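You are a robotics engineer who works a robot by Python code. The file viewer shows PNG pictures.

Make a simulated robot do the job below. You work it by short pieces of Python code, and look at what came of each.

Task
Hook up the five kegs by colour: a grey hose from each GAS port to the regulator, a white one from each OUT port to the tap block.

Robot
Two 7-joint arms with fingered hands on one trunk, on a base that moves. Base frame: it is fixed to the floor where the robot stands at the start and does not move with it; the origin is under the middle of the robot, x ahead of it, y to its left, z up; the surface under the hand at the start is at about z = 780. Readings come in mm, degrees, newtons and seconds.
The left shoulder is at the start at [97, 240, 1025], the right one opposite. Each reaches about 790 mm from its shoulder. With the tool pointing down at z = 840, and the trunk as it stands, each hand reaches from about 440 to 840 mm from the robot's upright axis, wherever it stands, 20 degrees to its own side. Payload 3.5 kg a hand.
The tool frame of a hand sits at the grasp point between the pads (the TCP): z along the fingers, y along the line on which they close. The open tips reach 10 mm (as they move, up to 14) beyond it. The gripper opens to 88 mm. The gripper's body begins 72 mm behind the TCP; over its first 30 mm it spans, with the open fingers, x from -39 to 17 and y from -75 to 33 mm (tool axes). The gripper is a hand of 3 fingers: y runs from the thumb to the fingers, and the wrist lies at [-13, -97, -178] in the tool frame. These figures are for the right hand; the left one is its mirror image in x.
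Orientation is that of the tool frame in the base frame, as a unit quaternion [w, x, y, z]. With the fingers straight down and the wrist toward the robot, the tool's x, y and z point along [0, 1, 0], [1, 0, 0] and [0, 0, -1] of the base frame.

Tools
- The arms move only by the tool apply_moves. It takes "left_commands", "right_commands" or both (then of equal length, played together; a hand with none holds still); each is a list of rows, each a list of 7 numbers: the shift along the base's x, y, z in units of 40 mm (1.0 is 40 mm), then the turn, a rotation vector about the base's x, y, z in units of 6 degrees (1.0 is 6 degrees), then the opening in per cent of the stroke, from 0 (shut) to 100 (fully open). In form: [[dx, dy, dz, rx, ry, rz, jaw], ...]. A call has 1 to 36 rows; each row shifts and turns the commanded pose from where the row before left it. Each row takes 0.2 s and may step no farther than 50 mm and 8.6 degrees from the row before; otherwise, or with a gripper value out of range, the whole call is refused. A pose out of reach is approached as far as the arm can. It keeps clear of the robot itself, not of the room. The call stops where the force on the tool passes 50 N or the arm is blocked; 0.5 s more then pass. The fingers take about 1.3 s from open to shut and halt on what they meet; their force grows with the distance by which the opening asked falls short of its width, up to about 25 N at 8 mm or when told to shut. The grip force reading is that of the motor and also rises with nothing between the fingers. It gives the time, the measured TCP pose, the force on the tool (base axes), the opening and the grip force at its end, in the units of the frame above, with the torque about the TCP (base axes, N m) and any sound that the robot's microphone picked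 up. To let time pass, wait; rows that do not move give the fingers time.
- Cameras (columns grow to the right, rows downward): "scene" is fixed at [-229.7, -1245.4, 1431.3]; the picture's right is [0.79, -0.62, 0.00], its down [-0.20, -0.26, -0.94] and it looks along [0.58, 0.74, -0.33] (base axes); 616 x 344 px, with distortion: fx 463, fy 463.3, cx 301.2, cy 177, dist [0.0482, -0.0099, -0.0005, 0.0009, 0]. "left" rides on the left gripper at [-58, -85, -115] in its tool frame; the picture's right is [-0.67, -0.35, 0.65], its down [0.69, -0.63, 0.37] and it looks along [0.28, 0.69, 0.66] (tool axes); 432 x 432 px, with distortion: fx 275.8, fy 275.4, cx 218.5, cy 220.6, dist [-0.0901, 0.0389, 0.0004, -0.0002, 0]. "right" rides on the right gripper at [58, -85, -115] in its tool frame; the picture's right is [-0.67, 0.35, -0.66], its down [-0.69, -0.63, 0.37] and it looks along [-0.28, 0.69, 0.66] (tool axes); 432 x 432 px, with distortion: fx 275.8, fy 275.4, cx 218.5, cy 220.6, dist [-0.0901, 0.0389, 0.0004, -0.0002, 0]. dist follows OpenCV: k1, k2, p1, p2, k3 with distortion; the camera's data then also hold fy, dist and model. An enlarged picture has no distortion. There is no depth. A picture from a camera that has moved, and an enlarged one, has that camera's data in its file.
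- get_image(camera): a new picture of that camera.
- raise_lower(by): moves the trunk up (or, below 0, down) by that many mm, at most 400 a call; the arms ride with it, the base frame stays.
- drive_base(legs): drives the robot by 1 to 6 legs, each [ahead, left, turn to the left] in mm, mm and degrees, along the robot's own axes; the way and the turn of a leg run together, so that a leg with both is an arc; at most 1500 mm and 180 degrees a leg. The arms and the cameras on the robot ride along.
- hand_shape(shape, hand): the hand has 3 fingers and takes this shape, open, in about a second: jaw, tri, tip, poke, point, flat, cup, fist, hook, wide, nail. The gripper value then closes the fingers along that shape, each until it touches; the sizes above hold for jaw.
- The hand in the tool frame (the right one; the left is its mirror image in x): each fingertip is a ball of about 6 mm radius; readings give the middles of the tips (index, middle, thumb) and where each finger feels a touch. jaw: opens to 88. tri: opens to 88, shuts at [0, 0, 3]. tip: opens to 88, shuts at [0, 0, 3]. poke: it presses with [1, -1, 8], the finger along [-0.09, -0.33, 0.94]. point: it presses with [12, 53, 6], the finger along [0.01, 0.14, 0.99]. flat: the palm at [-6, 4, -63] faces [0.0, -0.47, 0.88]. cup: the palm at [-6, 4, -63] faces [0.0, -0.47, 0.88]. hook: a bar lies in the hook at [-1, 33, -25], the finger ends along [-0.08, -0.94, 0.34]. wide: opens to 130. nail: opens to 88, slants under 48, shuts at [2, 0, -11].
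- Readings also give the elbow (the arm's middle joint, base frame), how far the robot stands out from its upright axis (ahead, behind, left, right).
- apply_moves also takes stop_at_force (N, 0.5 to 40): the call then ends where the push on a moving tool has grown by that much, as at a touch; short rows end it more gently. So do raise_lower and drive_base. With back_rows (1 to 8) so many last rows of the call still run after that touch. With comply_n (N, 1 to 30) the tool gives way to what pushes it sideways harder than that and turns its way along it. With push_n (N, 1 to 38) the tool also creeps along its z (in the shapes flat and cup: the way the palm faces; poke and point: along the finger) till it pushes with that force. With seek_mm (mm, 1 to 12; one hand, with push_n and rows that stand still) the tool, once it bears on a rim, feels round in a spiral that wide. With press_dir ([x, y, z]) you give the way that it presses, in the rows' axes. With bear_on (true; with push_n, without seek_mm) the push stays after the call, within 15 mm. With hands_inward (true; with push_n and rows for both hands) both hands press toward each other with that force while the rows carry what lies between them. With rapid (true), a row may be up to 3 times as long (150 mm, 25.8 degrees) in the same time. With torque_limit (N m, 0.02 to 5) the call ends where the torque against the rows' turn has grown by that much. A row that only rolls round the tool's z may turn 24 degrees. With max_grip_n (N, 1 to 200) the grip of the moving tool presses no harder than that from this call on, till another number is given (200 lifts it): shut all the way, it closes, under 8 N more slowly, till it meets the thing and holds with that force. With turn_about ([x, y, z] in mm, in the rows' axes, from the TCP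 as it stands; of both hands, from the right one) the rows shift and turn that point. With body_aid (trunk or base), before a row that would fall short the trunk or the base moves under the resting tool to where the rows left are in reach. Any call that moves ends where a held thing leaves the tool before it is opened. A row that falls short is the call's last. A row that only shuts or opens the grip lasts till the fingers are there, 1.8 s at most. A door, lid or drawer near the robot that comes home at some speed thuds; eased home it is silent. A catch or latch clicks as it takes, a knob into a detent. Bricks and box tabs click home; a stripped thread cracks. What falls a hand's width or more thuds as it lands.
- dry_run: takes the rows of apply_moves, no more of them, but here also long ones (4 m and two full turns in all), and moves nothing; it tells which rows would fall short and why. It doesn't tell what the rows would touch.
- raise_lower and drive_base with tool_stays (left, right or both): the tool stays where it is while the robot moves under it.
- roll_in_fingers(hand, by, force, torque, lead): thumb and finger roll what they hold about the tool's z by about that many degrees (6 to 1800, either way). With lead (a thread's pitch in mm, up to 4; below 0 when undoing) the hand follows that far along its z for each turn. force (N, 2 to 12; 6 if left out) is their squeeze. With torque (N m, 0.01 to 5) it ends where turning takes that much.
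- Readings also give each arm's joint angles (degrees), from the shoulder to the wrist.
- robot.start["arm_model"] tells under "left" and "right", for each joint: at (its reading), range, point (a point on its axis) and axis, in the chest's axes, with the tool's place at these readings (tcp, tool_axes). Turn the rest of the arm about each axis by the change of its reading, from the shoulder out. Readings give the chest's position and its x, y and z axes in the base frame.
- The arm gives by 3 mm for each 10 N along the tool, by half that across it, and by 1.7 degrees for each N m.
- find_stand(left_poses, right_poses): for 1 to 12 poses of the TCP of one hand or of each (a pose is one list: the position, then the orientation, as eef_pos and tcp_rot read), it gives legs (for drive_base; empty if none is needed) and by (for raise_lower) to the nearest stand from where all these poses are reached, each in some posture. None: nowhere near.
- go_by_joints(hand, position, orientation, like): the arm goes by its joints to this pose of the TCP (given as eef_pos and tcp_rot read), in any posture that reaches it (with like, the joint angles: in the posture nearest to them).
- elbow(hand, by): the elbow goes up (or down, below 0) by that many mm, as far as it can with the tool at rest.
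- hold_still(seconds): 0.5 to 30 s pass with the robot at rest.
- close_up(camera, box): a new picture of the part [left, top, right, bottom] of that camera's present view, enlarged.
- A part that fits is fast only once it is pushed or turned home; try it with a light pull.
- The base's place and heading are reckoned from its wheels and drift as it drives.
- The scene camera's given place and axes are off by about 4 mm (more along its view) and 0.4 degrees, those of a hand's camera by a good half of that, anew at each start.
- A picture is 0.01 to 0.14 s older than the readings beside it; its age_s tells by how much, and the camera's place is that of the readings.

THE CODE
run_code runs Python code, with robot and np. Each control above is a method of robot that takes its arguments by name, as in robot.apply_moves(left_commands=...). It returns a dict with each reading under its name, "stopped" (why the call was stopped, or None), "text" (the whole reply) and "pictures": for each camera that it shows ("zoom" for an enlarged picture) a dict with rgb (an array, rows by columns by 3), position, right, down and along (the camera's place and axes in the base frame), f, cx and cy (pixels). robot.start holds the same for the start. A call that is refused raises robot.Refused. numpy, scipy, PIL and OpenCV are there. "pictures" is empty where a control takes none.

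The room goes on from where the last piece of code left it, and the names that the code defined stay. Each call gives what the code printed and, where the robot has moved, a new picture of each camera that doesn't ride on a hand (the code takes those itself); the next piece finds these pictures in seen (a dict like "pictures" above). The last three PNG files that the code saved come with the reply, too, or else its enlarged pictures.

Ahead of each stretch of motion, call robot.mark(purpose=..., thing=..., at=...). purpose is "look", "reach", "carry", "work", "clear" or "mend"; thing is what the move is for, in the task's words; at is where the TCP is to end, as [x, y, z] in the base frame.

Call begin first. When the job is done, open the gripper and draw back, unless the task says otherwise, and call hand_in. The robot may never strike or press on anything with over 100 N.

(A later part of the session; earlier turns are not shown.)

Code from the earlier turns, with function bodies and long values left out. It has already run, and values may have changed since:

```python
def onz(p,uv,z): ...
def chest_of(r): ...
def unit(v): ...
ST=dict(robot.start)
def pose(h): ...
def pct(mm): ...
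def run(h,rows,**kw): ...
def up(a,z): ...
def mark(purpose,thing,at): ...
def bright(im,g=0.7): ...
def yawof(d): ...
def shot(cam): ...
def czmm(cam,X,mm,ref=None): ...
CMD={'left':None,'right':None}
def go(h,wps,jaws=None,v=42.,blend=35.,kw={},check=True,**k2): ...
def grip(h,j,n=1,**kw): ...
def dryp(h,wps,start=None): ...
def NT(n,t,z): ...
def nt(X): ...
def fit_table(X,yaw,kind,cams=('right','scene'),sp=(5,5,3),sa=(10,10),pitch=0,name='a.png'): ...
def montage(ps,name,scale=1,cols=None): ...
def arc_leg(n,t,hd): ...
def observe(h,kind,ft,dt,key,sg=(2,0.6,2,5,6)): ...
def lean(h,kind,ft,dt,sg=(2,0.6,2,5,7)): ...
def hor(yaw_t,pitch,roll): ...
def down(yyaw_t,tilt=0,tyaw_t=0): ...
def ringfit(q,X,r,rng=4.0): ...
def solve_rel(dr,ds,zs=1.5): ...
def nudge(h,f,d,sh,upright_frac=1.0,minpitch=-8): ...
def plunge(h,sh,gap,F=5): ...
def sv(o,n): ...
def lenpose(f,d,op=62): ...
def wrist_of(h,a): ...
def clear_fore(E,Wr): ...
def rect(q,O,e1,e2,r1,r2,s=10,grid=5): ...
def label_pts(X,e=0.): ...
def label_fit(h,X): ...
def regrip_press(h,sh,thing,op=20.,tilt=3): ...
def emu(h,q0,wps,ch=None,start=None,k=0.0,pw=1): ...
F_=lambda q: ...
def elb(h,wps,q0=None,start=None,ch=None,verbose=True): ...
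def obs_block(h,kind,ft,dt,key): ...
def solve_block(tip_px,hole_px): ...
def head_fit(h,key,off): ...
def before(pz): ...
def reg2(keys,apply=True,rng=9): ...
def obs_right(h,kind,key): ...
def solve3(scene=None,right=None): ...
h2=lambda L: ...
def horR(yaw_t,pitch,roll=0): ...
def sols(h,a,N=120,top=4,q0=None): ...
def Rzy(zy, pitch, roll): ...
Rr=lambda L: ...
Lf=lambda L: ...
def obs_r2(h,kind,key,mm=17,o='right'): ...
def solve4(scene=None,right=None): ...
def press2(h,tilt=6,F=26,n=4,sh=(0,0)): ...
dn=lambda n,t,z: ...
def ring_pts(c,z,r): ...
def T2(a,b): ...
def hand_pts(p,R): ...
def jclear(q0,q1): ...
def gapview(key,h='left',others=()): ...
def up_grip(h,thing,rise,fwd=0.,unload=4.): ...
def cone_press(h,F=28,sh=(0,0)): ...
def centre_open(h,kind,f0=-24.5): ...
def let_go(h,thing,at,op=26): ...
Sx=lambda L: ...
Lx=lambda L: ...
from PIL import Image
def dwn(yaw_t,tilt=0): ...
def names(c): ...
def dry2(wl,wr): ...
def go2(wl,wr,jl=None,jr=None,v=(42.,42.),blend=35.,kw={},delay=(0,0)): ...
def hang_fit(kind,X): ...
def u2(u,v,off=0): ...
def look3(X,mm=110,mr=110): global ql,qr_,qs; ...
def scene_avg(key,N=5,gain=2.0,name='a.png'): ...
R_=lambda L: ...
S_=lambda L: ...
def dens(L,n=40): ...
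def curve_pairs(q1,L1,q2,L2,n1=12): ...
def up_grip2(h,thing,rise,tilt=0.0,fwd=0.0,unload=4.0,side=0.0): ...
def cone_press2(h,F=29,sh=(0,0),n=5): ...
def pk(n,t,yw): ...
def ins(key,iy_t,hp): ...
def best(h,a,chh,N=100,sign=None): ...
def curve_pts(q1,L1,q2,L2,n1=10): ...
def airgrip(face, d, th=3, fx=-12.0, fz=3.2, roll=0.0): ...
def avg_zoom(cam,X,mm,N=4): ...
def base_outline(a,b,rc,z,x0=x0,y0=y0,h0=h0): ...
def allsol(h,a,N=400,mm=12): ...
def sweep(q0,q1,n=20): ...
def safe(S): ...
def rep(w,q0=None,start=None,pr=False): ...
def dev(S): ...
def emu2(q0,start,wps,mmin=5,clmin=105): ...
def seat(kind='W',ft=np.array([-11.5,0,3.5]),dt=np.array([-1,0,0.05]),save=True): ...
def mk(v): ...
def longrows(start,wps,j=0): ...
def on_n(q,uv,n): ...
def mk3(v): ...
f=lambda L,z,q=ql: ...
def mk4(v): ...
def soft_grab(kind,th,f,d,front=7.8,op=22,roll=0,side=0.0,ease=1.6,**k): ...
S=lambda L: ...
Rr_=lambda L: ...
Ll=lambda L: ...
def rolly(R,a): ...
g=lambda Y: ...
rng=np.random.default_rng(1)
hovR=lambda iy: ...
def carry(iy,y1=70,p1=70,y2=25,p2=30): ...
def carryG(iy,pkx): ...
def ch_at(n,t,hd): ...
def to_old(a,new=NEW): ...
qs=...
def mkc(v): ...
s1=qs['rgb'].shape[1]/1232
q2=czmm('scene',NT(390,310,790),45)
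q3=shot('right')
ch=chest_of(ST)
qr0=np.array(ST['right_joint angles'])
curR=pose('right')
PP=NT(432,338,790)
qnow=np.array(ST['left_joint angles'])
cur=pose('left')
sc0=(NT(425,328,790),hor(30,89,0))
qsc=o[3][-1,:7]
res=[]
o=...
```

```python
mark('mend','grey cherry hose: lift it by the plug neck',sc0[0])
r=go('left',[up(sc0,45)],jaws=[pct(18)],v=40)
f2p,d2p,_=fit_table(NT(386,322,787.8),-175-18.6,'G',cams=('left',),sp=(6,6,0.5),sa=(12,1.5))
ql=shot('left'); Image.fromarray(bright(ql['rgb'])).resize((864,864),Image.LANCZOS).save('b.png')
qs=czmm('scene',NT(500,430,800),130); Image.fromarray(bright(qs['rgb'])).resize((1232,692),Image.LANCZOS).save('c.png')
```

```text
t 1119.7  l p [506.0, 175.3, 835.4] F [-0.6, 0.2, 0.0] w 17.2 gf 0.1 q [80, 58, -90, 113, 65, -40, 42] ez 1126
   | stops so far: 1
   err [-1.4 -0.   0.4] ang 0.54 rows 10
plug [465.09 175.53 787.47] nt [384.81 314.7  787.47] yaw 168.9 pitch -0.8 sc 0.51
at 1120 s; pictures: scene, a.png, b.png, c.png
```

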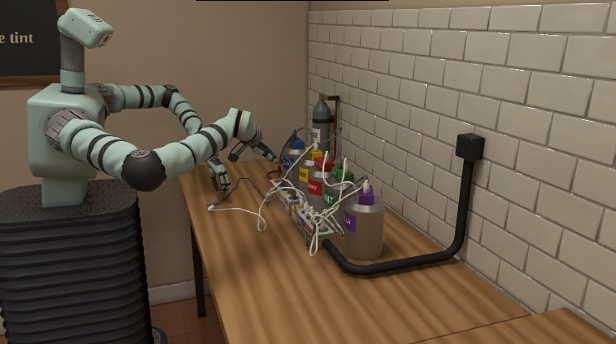

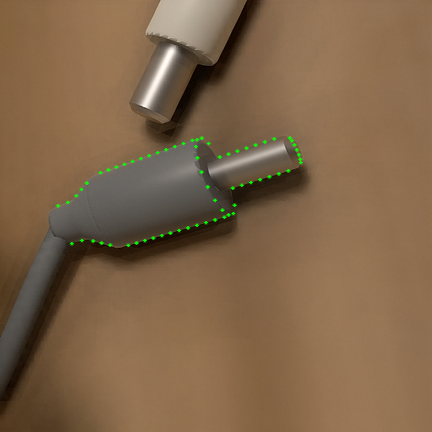

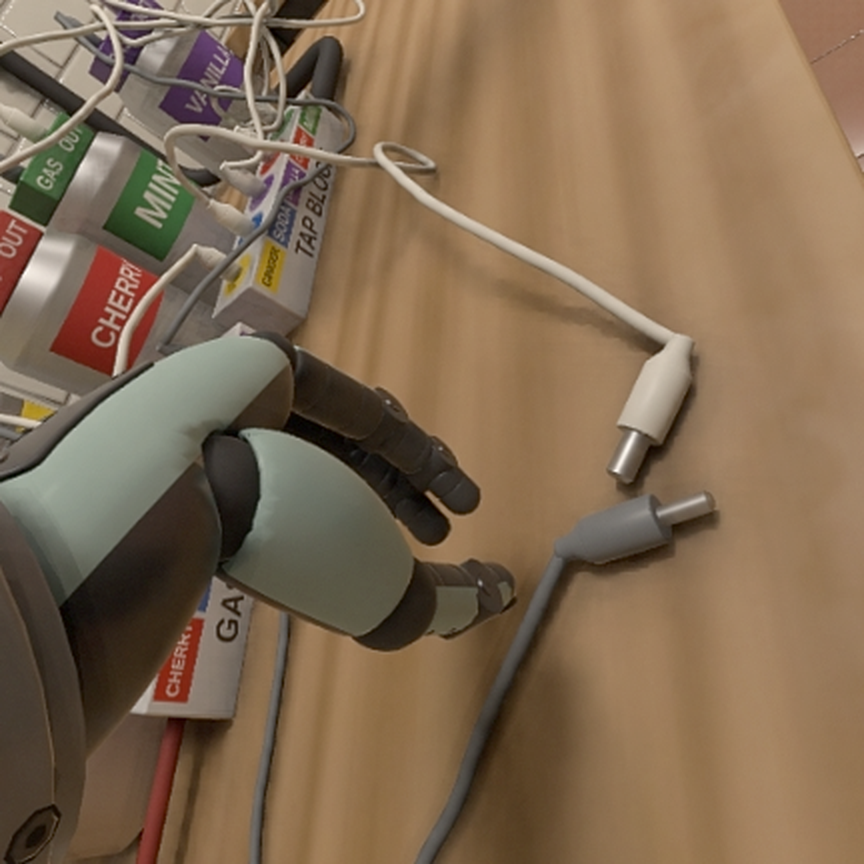

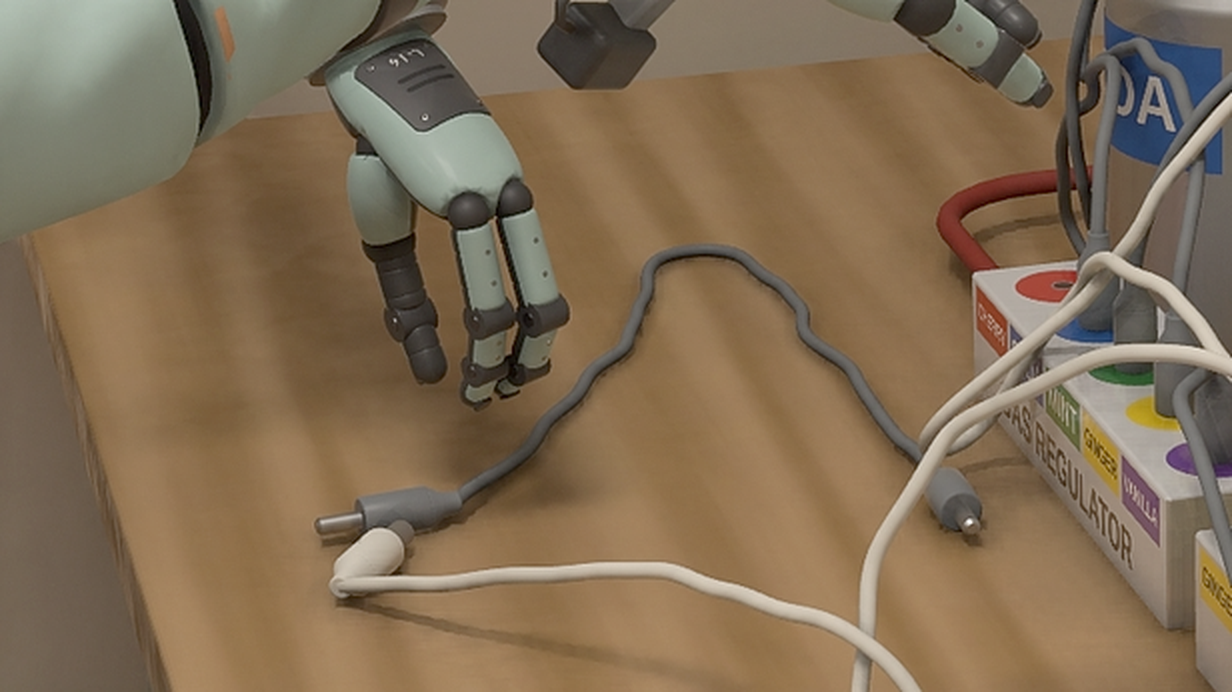

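```python
for uv,z_ in(((556,562),787.6),((535,612),786.8),((512,662),786),((490,710),785.3)): print(nt(onz(ql,(uv[0]/2,uv[1]/2),z_)).round(1))
neck=f2p-35.5*d2p; hp_=onz(ql,(535/2,612/2),786.8); u=unit(np.r_[(hp_-neck)[:2],0]); print(nt(neck).round(1),yawof(u)+18.6)
Rs=hor(yawof(u)+18.6-6,89,0); ps=neck+9*u; ps[2]=790.0
mark('reach','grey cherry hose at its plug neck',ps)
r=go('left',[(ps+[0,0,16],Rs),(ps+[0,0,1.5],Rs)],jaws=[pct(17),pct(16)],v=24,blend=10)
r=run('left',[[0,0,-1.5/40,0,0,0,pct(16)]]*2,stop_at_force=1.5); CMD['left']=None
p,R=pose('left'); print('neck in tool',((neck-p)@R).round(1))
q1=czmm('left',p,35); montage([bright(q1['rgb'])],'a.png',1.6)
```

```text
[421.2 323.3 787.6]
[430.8 338.8 786.8]
[441.2 354.3 786. ]
[451.1 369.4 785.3]
[420.  319.3 787.9] 60.85980933209769
t 1121.8  l p [504.6, 173.4, 791.8] F [0.0, 0.1, 0.3] w 15.6 gf 0.0 q [68, 52, -83, 114, 47, -62, 81] ez 1063
   | stops so far: 1
   err [-2.  -1.3  0.3] ang 0.20 rows 9
t 1122.8 stopped in row 2 (left hand): the force on the tool changed by as much as was asked; the commanded pose now lies on the row's line, as far along as the tool got l p [505.4, 173.5, 791.5] F [0.6, 0.3, 0.0] w 15.9 gf 0.2 q [67, 52, -83, 114, 47, -62, 81] ez 1064
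   | left_touch: [-, -, [-2.7, -17.3, 10.1]]
   | stops so far: 1
neck in tool [-7.3  0.6  3.4]
at 1123 s; pictures: scene, a.png
```

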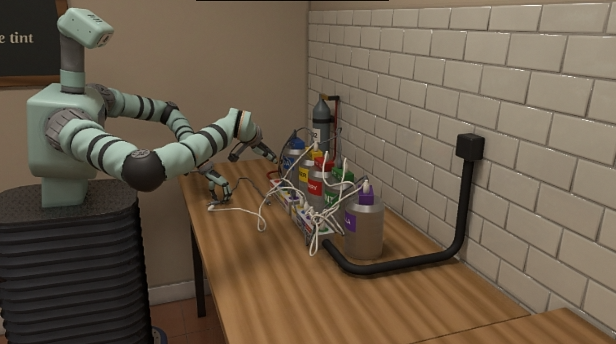

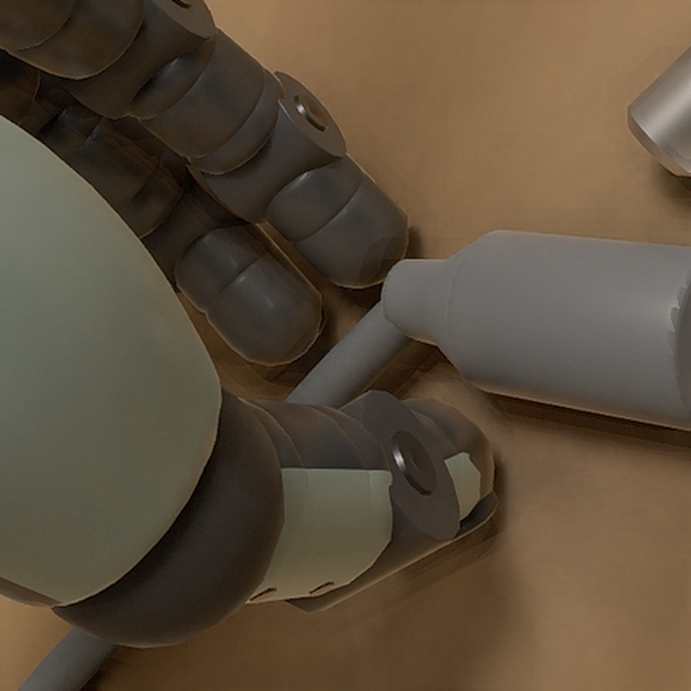

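```python
p,R=pose('left'); d_=R[:,0]*2.5
r=run('left',[[d_[0]/40,d_[1]/40,-1.2/40,0,0,0,pct(16)]]); CMD['left']=None
r=grip('left',0,max_grip_n=16,push_n=3.0,press_dir=[0,0,-1]); CMD['left']=None
print(ST['left_fingertips'])
r=run('left',[[0,0,2/40,0,0,0,0],[0,0,8/40,0,0,0,0],[0,0,18/40,0,0,0,0],[0,0,18/40,0,0,0,0]]); CMD['left']=None
print(ST['left_fingertips'])
p,R=pose('left'); q1=czmm('left',p,40); q2=czmm('scene',p,40); montage([bright(q1['rgb']),bright(q2['rgb'])],'a.png',1.6)
```

```text
t 1123.4  l p [506.7, 176.0, 790.1] F [-0.4, -1.5, 2.3] w 17.2 gf 0.1 q [67, 52, -83, 114, 47, -61, 80] ez 1065
   | left_touch: [[-7.8, 14.7, 10.0], -, [-3.9, -17.3, 9.9]]
   | stops so far: 1
t 1124.1  l p [508.4, 174.7, 790.4] F [1.5, -1.2, 4.8] w 3.9 gf 0.0 q [67, 52, -83, 114, 47, -61, 80] ez 1062
   | left_touch: [[-8.3, 9.2, 9.4], [6.7, 4.8, 11.0], -]
   | stops so far: 1
[[-4.9, 9.1, 3.6], [8.2, 6.3, 4.1], [-0.4, -10.1, 3.1]]
t 1125.5  l p [507.8, 176.0, 834.6] F [-0.3, -0.2, -1.0] w 0.0 gf 7.4 q [72, 55, -81, 119, 55, -65, 81] ez 1092
   | stops so far: 1
[[-6.9, 4.5, 3.6], [8.7, 2.4, 5.3], [-2.3, -10.1, 4.6]]
at 1126 s; pictures: scene, a.png
```

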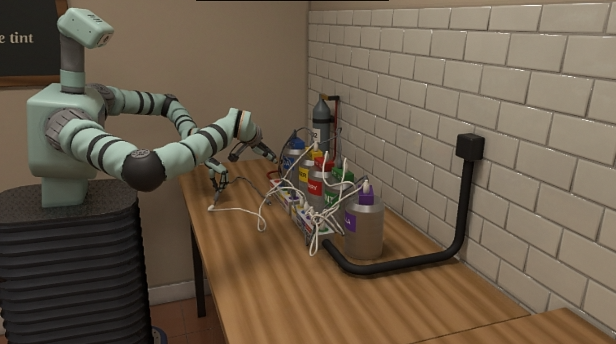

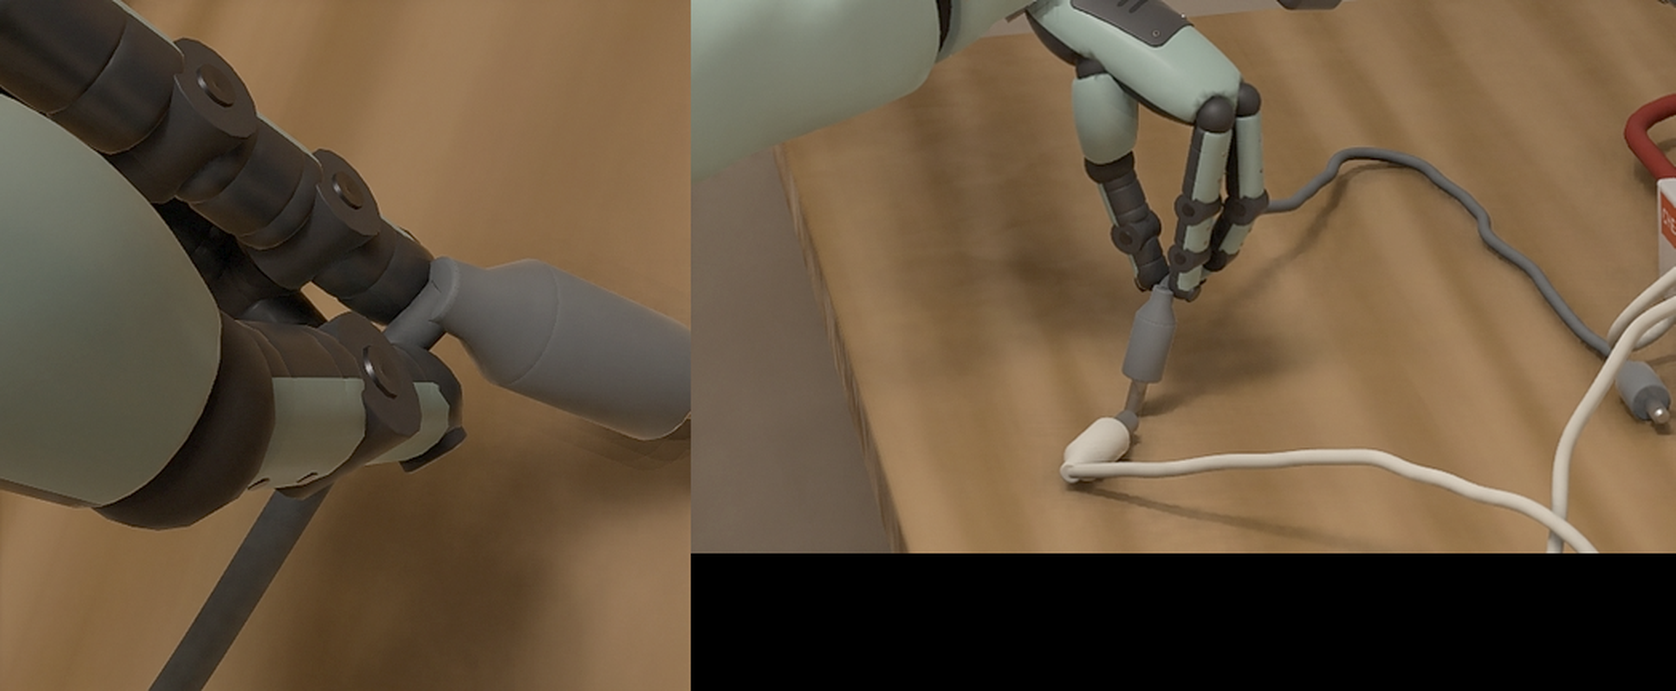

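```python
qnow=np.array(ST['left_joint angles']); cur=pose('left'); res=[]
for k in range(200):
    v=[rng.uniform(425,460),rng.uniform(690,720),rng.uniform(1135,1170),rng.uniform(0,35),rng.uniform(35,65),rng.uniform(430,470),rng.uniform(440,500),rng.uniform(930,1000),rng.uniform(20,45),rng.uniform(60,85)]
    W=[(NT(*v[5:8]),hor(v[8],v[9],0)),(NT(*v[:3]),hor(v[3],v[4],0))]
    o=emu2(qnow,cur,W,mmin=10,clmin=100)
    if o is not None: res.append((o[0],o[1],o[2],np.round(v),o[3][-1].round(),W))
res.sort(key=lambda r:-(min(r[0],28)-r[2]*0.8-0.1*r[3][3])); print(len(res))
for r_ in res[:3]: print(np.round(r_[:3]),r_[3],r_[4])
W=res[0][5]
if dryp('left',W):
    mark('carry','grey cherry hose',W[-1][0])
    r=go('left',W,v=40); print(ST['left_fingertips'])
    qs=czmm('scene',NT(520,470,920),230); Image.fromarray(bright(qs['rgb'])).resize((1232,692),Image.LANCZOS).save('a.png')
    ql=shot('left'); qr_=shot('right'); Image.fromarray(np.hstack([bright(ql['rgb']),bright(qr_['rgb'])])).resize((1728,864),Image.LANCZOS).save('b.png')
```

```text
107
[ 23. 245.  11.] [ 449.  714. 1161.   29.   56.  463.  481.  964.   29.   82.] [  94.  118.  -75.  103.  140.  -62.  -48.   45.  782. 1258.  325.  756. 1316.]
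[ 23. 245.  10.] [ 446.  691. 1140.   28.   46.  470.  477.  950.   36.   84.] [  93.  124.  -79.  117.  124.  -42.  -50.   18.  780. 1257.  299.  722. 1276.]
[ 20. 248.   8.] [ 435.  710. 1138.   24.   43.  458.  469.  990.   39.   85.] [  95.  127.  -83.  115.  136.  -41.  -68.   -1.  779. 1254.  285.  749. 1269.]
v 42 13 every row is in reach
left fingertips at the last pose, as now bent (base frame): [[651.0, 528.0, 1155.0], [662.0, 532.0, 1163.0], [653.0, 543.0, 1158.0]]
t 1130.0  l p [654.6, 533.4, 1162.4] F [0.4, -0.2, -1.4] w 0.0 gf 7.4 q [89, 119, -68, 103, 140, -62, -47] ez 1258
   | stops so far: 1
   err [1.3 0.3 1.8] ang 0.57 rows 15
[[-4.5, 4.8, 3.5], [11.1, -0.7, 5.1], [-2.3, -10.1, 4.6]]
at 1132 s; pictures: scene, a.png, b.png
```

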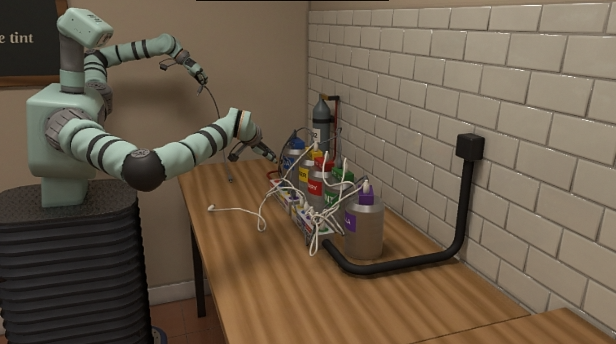

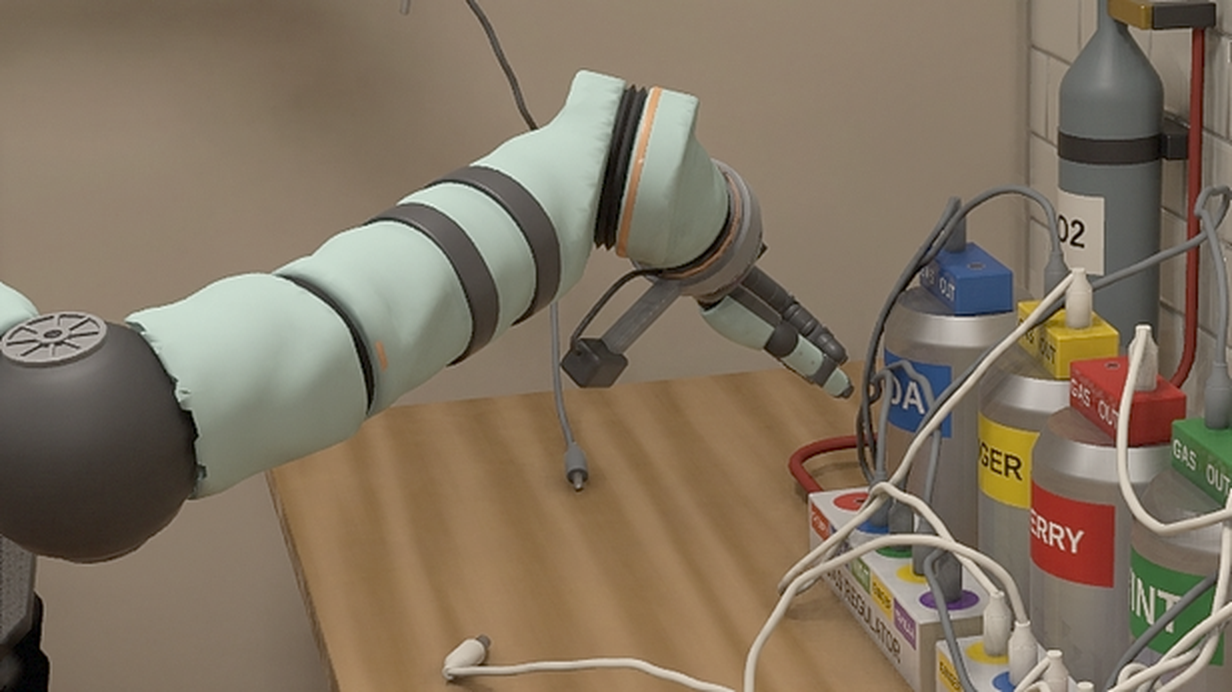

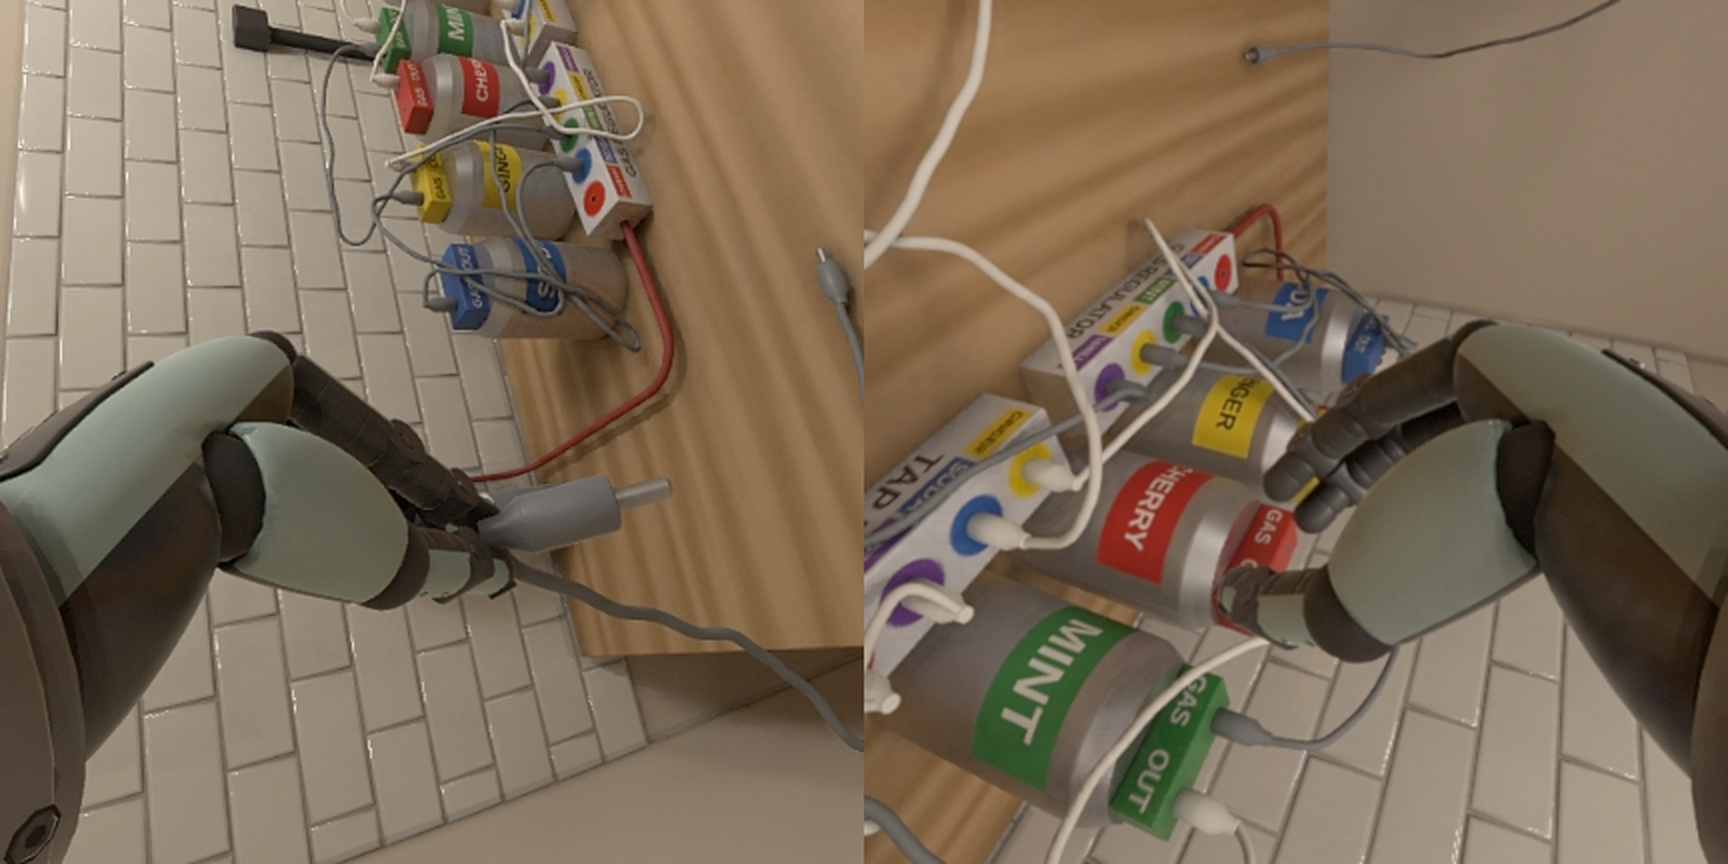

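```python
p,R=pose('left'); q1=czmm('left',p,25); q2=czmm('scene',p,30); montage([bright(q1['rgb']),bright(q2['rgb'])],'a.png',1.6)
s1=qs['rgb'].shape[1]/1232
L1=[(x*s1,y*s1) for x,y in[(572,445),(560,400),(555,350),(555,310)]]; L2=[((x-864)/2,y/2) for x,y in[(1272,52),(1320,45),(1380,48),(1440,56),(1500,42),(1560,22),(1610,2)]]
print(nt(onz(qs,(577*s1,476*s1),788.)).round())
curve_pairs(qs,L1,qr_,L2,6)
```

```text
[510. 585. 788.]
[(479, 419, 867)]
[(482, 462, 872)]
[(483, 486, 884)]
[(483, 492, 901)]
[(483, 490, 921)]
[(487, 504, 936)]
at 1132 s; pictures: a.png
```

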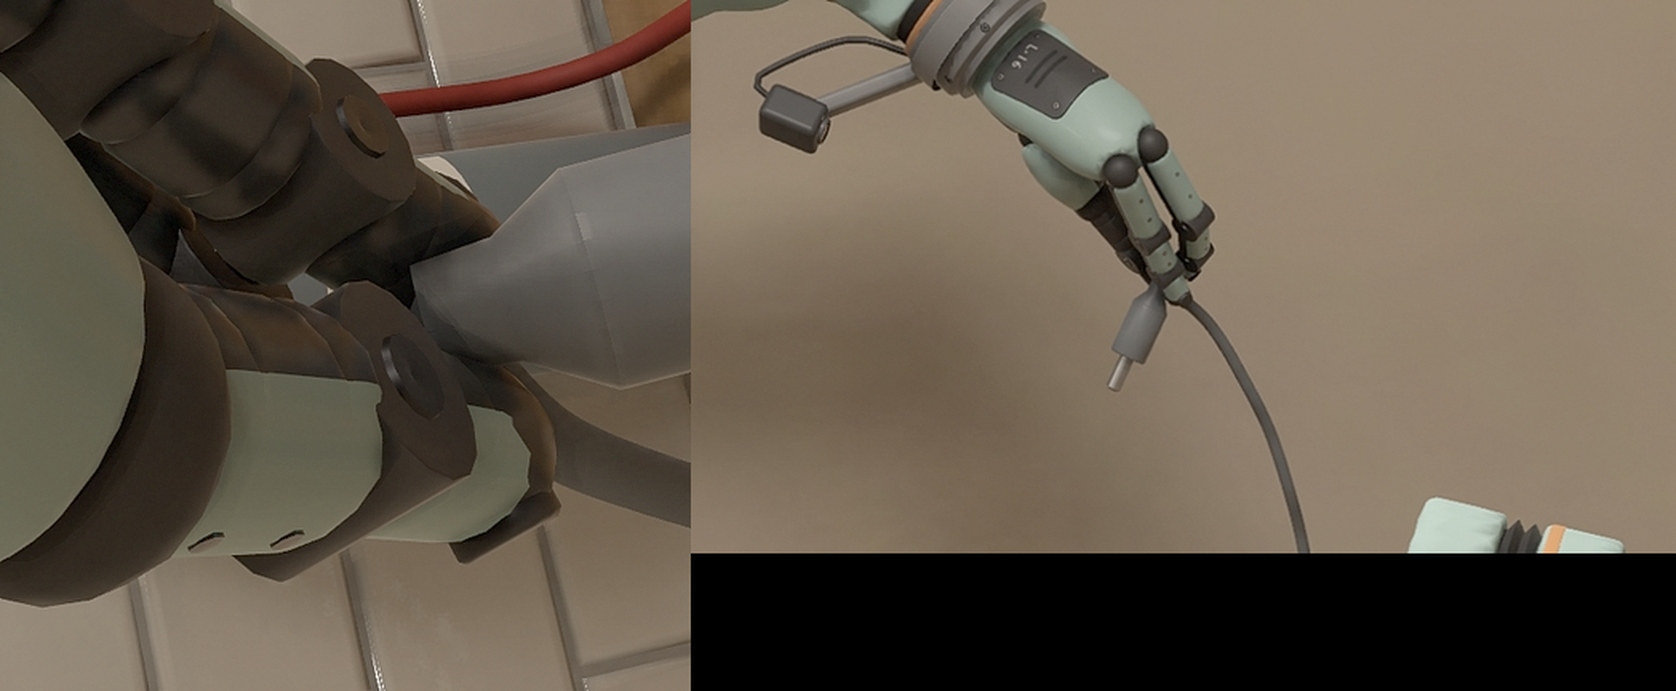

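```python
print('p1',nt(onz(ql,(828/2,268/2),788.)).round())
qnow=np.array(ST['left_joint angles']); cur=pose('left'); res=[]
for k in range(200):
    v=[rng.uniform(440,480),rng.uniform(470,500),rng.uniform(1320,1335),rng.uniform(0,35),rng.uniform(35,60)]
    W=[(NT(455,640,1290),hor((29+v[3])/2,(56+v[4])/2,0)),(NT(*v[:3]),hor(v[3],v[4],0))]
    o=emu2(qnow,cur,W,mmin=6,clmin=100)
    if o is not None: res.append((o[0],o[1],o[2],np.round(v),o[3][-1].round(),W))
res.sort(key=lambda r:-(min(r[0],28)-r[2]*0.8)); print(len(res))
for r_ in res[:4]: print(np.round(r_[:3]),r_[3],r_[4])
def rl(yw,roll,tilt=0): 
    R=dwn(yw,tilt); return rolly(R,roll*(1 if rolly(R,20)[2,0]>R[2,0] else -1))
for yw in(-40,-20,0):
    for ro in(65,85): print(yw,ro,best('right',(NT(490,520,990),rl(yw,ro)),ch))
```

```text
p1 [508. 552. 788.]
200
[ 25. 515.   4.] [ 473.  480. 1322.   21.   35.] [ 109.   88.  -52.  111.  111.  -83.   -3.  187.  733. 1285.  309.  521. 1436.]
[ 25. 515.   4.] [ 475.  480. 1322.   25.   36.] [ 111.   86.  -52.  111.  109.  -87.    4.  196.  726. 1288.  310.  508. 1437.]
[ 26. 517.   5.] [ 465.  481. 1330.   32.   35.] [ 114.   83.  -52.  112.  108.  -97.   15.  202.  717. 1296.  297.  490. 1444.]
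[ 25. 517.   5.] [ 475.  485. 1328.   32.   39.] [ 114.   82.  -53.  108.  111.  -97.   14.  206.  715. 1296.  313.  497. 1450.]
-40 65  [103, -8, -90, 65, 47, -89, -156] m15 c274 | [85, -11, -70, 65, 150, 93, -50] m12 c274 |
-40 85  [93, -10, -92, 63, 23, -92, -137] m13 c213 | [93, -10, -92, 63, 148, 92, -12] m13 c213 |
-20 65  [120, -1, -113, 75, 39, -56, -147] m22 c274 | [64, -11, -48, 74, 152, 66, -76] m12 c205 |
-20 85  [90, 2, -91, 73, 2, -65, -146] m25 c213 | [78, 0, -77, 73, 141, 60, -15] m23 c213 |
0 65  [79, 5, -65, 73, 30, -40, 134] m28 c267 | - |
0 85  [90, 8, -91, 70, -25, -34, -140] m31 c213 | [100, 6, -105, 70, 135, 41, 38] m29 c213 |
at 1132 s; pictures: none, as the robot has not moved
```

```python
W=[(NT(457,645,1285),hor(28,51,0)),(NT(472,490,1322),hor(26,45,0))]
o=emu2(qnow,cur,W,mmin=6,clmin=100); print(np.round(o[:3]))
mark('carry','grey cherry hose',W[-1][0])
r=go('left',W,v=28,blend=60); print(ST['left_fingertips'])
qs=czmm('scene',NT(490,500,1020),300); Image.fromarray(bright(qs['rgb'])).resize((1232,692),Image.LANCZOS).save('a.png')
ql=shot('left'); qr_=shot('right'); Image.fromarray(np.hstack([bright(ql['rgb']),bright(qr_['rgb'])])).resize((1728,864),Image.LANCZOS).save('b.png')
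```

```text
[ 24. 517.   4.]
t 1135.4  l p [605.4, 313.9, 1324.0] F [-0.4, -0.8, -0.9] w 0.0 gf 6.9 q [116, 85, -57, 104, 120, -91, 4] ez 1296
   | left_touch: [[-7.7, -0.8, 1.5], -, [-2.6, -7.6, 3.2]]
   | stops so far: 1
   err [1.8 0.  2. ] ang 0.18 rows 13
[[-6.5, 4.8, 3.8], [8.6, -3.9, 1.6], [-2.3, -10.1, 4.6]]
at 1137 s; pictures: scene, a.png, b.png
```

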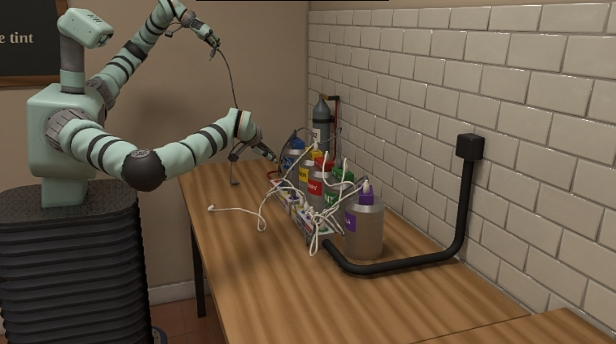

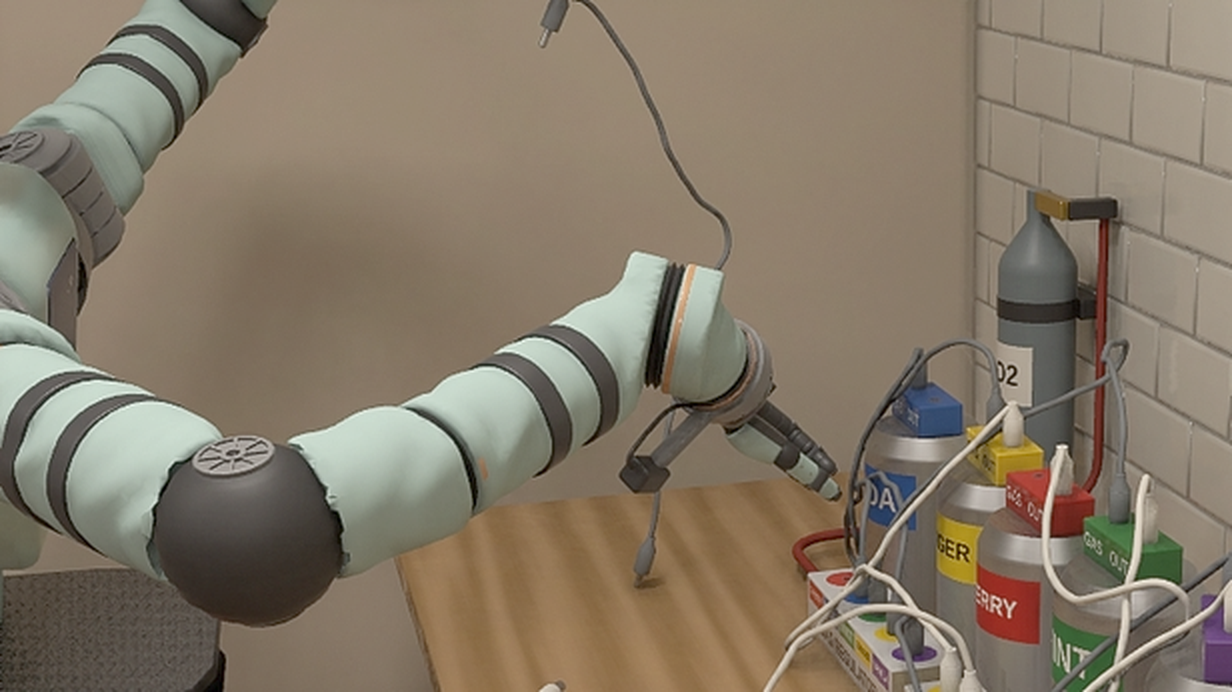

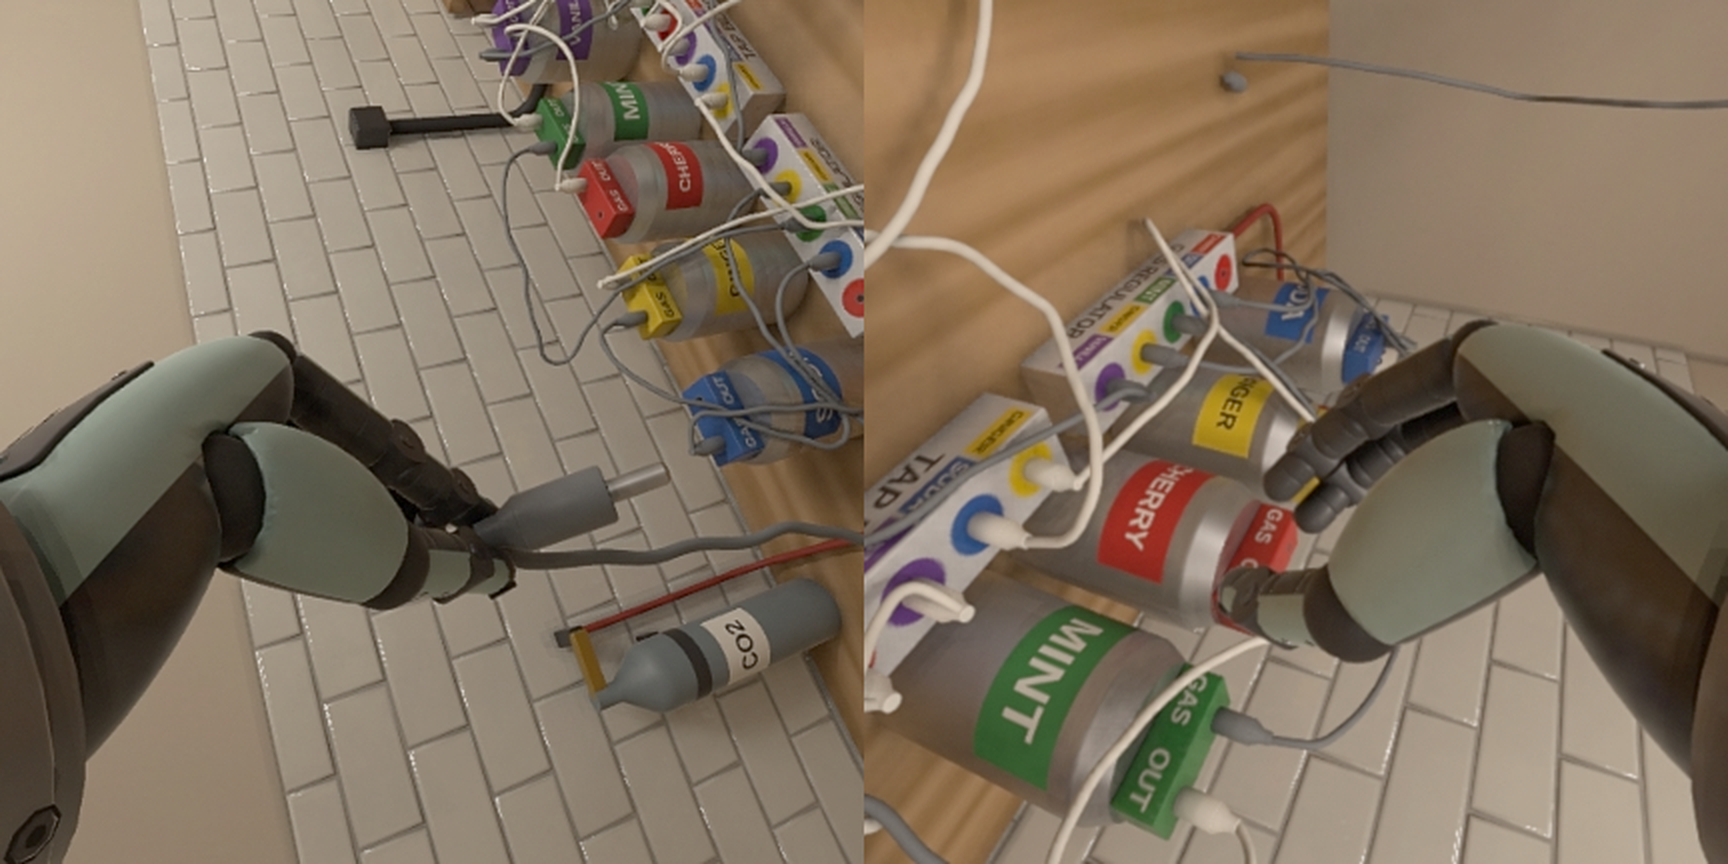

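```python
qA=shot('right'); qsA=czmm('scene',NT(510,520,900),150)
Image.fromarray(bright(qsA['rgb'])).resize((1232,692),Image.LANCZOS).save('a.png')
Image.fromarray(bright(qA['rgb'])).resize((864,864),Image.LANCZOS).save('b.png')
for yw,pt in((45,8),(35,10),(55,10)):
    W=[(NT(500,200,1000),horR(yw*0.55,25)),(NT(480,400,975),horR(yw,pt)),(NT(530,500,960),horR(yw,pt))]
    print(yw); elb('right',W); dryp('right',W)
```

```text
45
  end [  66.   -8.  -30.   49.  111.  -49. -144.] elbow [256. 123. 987.] min clear 175 min ez 946 err 0.0 margin 15
  end [  66.   -7.  -33.   49.  114.  -47. -145.] elbow [260. 118. 990.] min clear 177 min ez 949 err 0.0 margin 16
  end [  66.   -7.  -32.   49.  113.  -47. -145.] elbow [259. 120. 989.] min clear 176 min ez 948 err 0.0 margin 16
  end [  67.   -6.  -34.   50.  115.  -46. -146.] elbow [261. 116. 992.] min clear 179 min ez 951 err 0.0 margin 17
v 42 13 every row is in reach
right fingertips at the last pose, as now bent (base frame): [[655.0, 320.0, 954.0], [658.0, 322.0, 968.0], [671.0, 288.0, 960.0]]
35
  end [  70.    2.  -54.   60.  105.  -21. -128.] elbow [ 277.   88. 1003.] min clear 214 min ez 990 err 0.1 margin 25
  end [  69.    1.  -52.   60.  103.  -22. -128.] elbow [ 275.   89. 1000.] min clear 205 min ez 981 err 0.1 margin 24
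  end [  69.    1.  -52.   60.  102.  -22. -127.] elbow [274.  90. 999.] min clear 202 min ez 978 err 0.0 margin 24
  end [  69.    1.  -51.   60.  102.  -23. -127.] elbow [273.  90. 998.] min clear 200 min ez 976 err 0.0 margin 24
v 42 13 every row is in reach
right fingertips at the last pose, as now bent (base frame): [[658.0, 321.0, 954.0], [662.0, 322.0, 968.0], [668.0, 286.0, 959.0]]
55
  end [  75.  -11.  -20.   31.  121.  -68. -150.] elbow [ 270.  146. 1030.] min clear 179 min ez 952 err 0.2 margin 12
  end [  76.  -10.  -25.   31.  126.  -66. -151.] elbow [ 273.  143. 1032.] min clear 183 min ez 958 err 0.2 margin 13
  end [  75.  -10.  -23.   31.  123.  -67. -151.] elbow [ 272.  144. 1031.] min clear 181 min ez 955 err 0.2 margin 13
  end [  76.   -9.  -27.   31.  128.  -65. -152.] elbow [ 274.  142. 1033.] min clear 185 min ez 961 err 0.2 margin 14
v 42 13 every row is in reach
right fingertips at the last pose, as now bent (base frame): [[653.0, 319.0, 955.0], [655.0, 321.0, 968.0], [674.0, 290.0, 960.0]]
at 1138 s; pictures: scene, a.png, b.png
```

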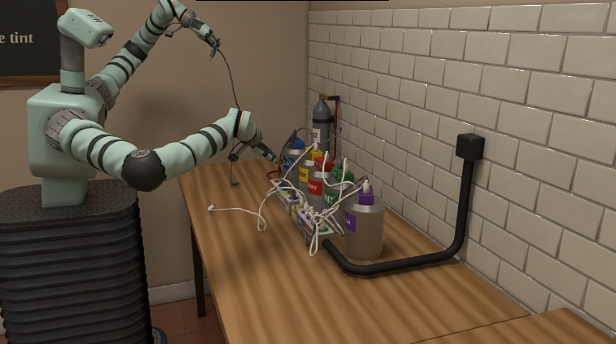

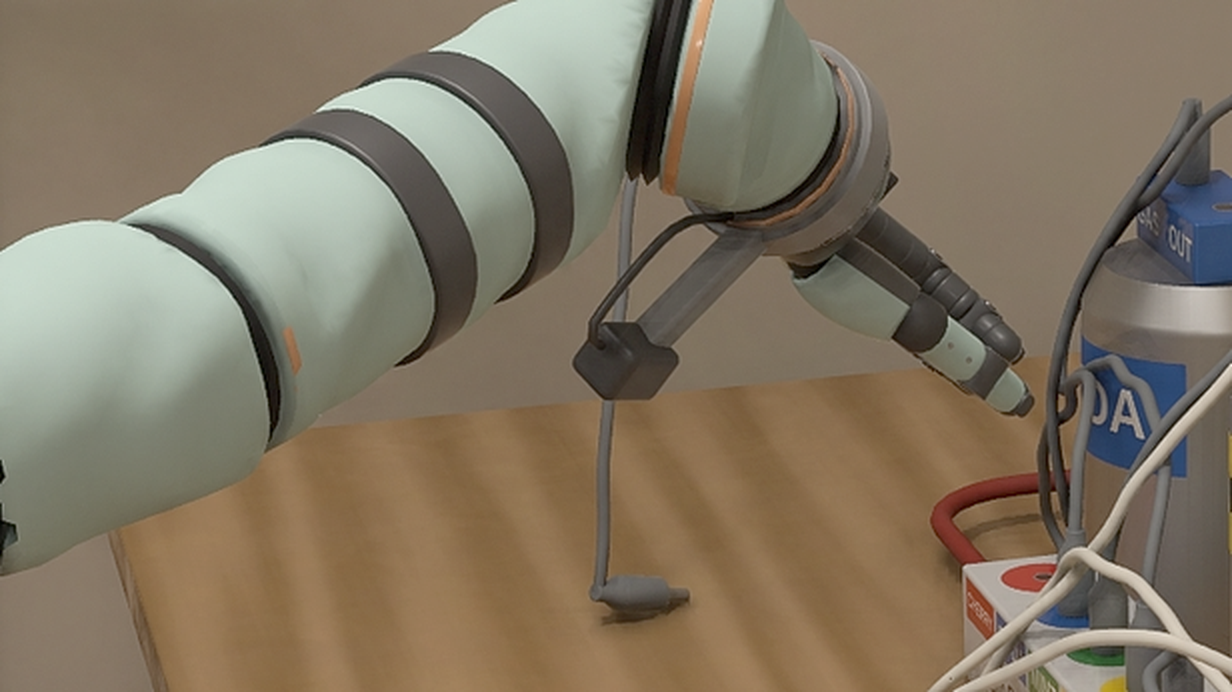

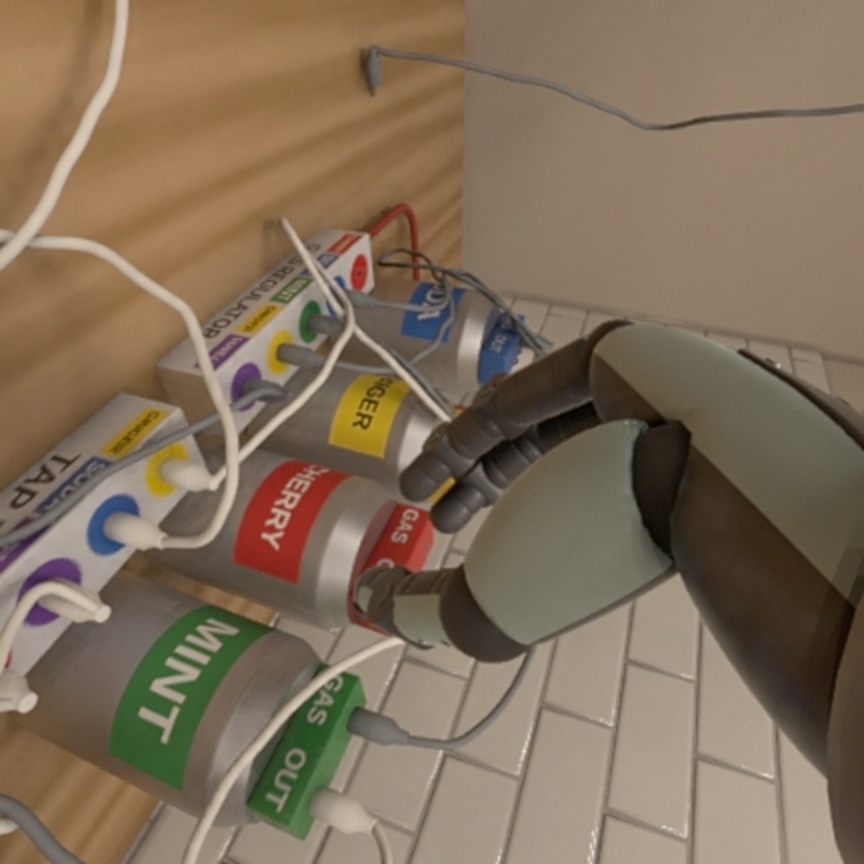

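```python
s1=qsA['rgb'].shape[1]/1232; print('p1 neck',nt(onz(qsA,(598*s1,594*s1),789.)).round(),nt(onz(qA,(372/2,48/2),789.)).round())
W=[(NT(495,200,1000),horR(20,25)),(NT(465,420,950),horR(38,10))]
mark('reach','grey cherry hose',NT(520,500,950))
r=go('right',W,jaws=[pct(24),pct(22)],v=42)
qB=shot('right'); qsB=czmm('scene',NT(510,520,900),150)
Image.fromarray(bright(qsB['rgb'])).resize((1232,692),Image.LANCZOS).save('a.png')
Image.fromarray(bright(qB['rgb'])).resize((864,864),Image.LANCZOS).save('b.png'); print(ST['left_fingertips'])
```

```text
p1 neck [495. 506. 789.] [489. 498. 789.]
t 1141.1  r p [575.4, 247.2, 950.1] F [-0.4, 0.9, 0.4] w 21.3 gf 0.0 q [58, 20, -56, 92, 83, -21, -104] ez 966
   | left_touch: [[-7.5, -0.3, 2.1], -, [-2.9, -7.3, 2.1]]
   | stops so far: 1
   err [ 0.7 -2.5  0.1] ang 0.24 rows 13
[[-6.5, 4.8, 3.8], [8.6, -3.9, 1.6], [-2.3, -10.1, 4.6]]
at 1141 s; pictures: scene, a.png, b.png
```

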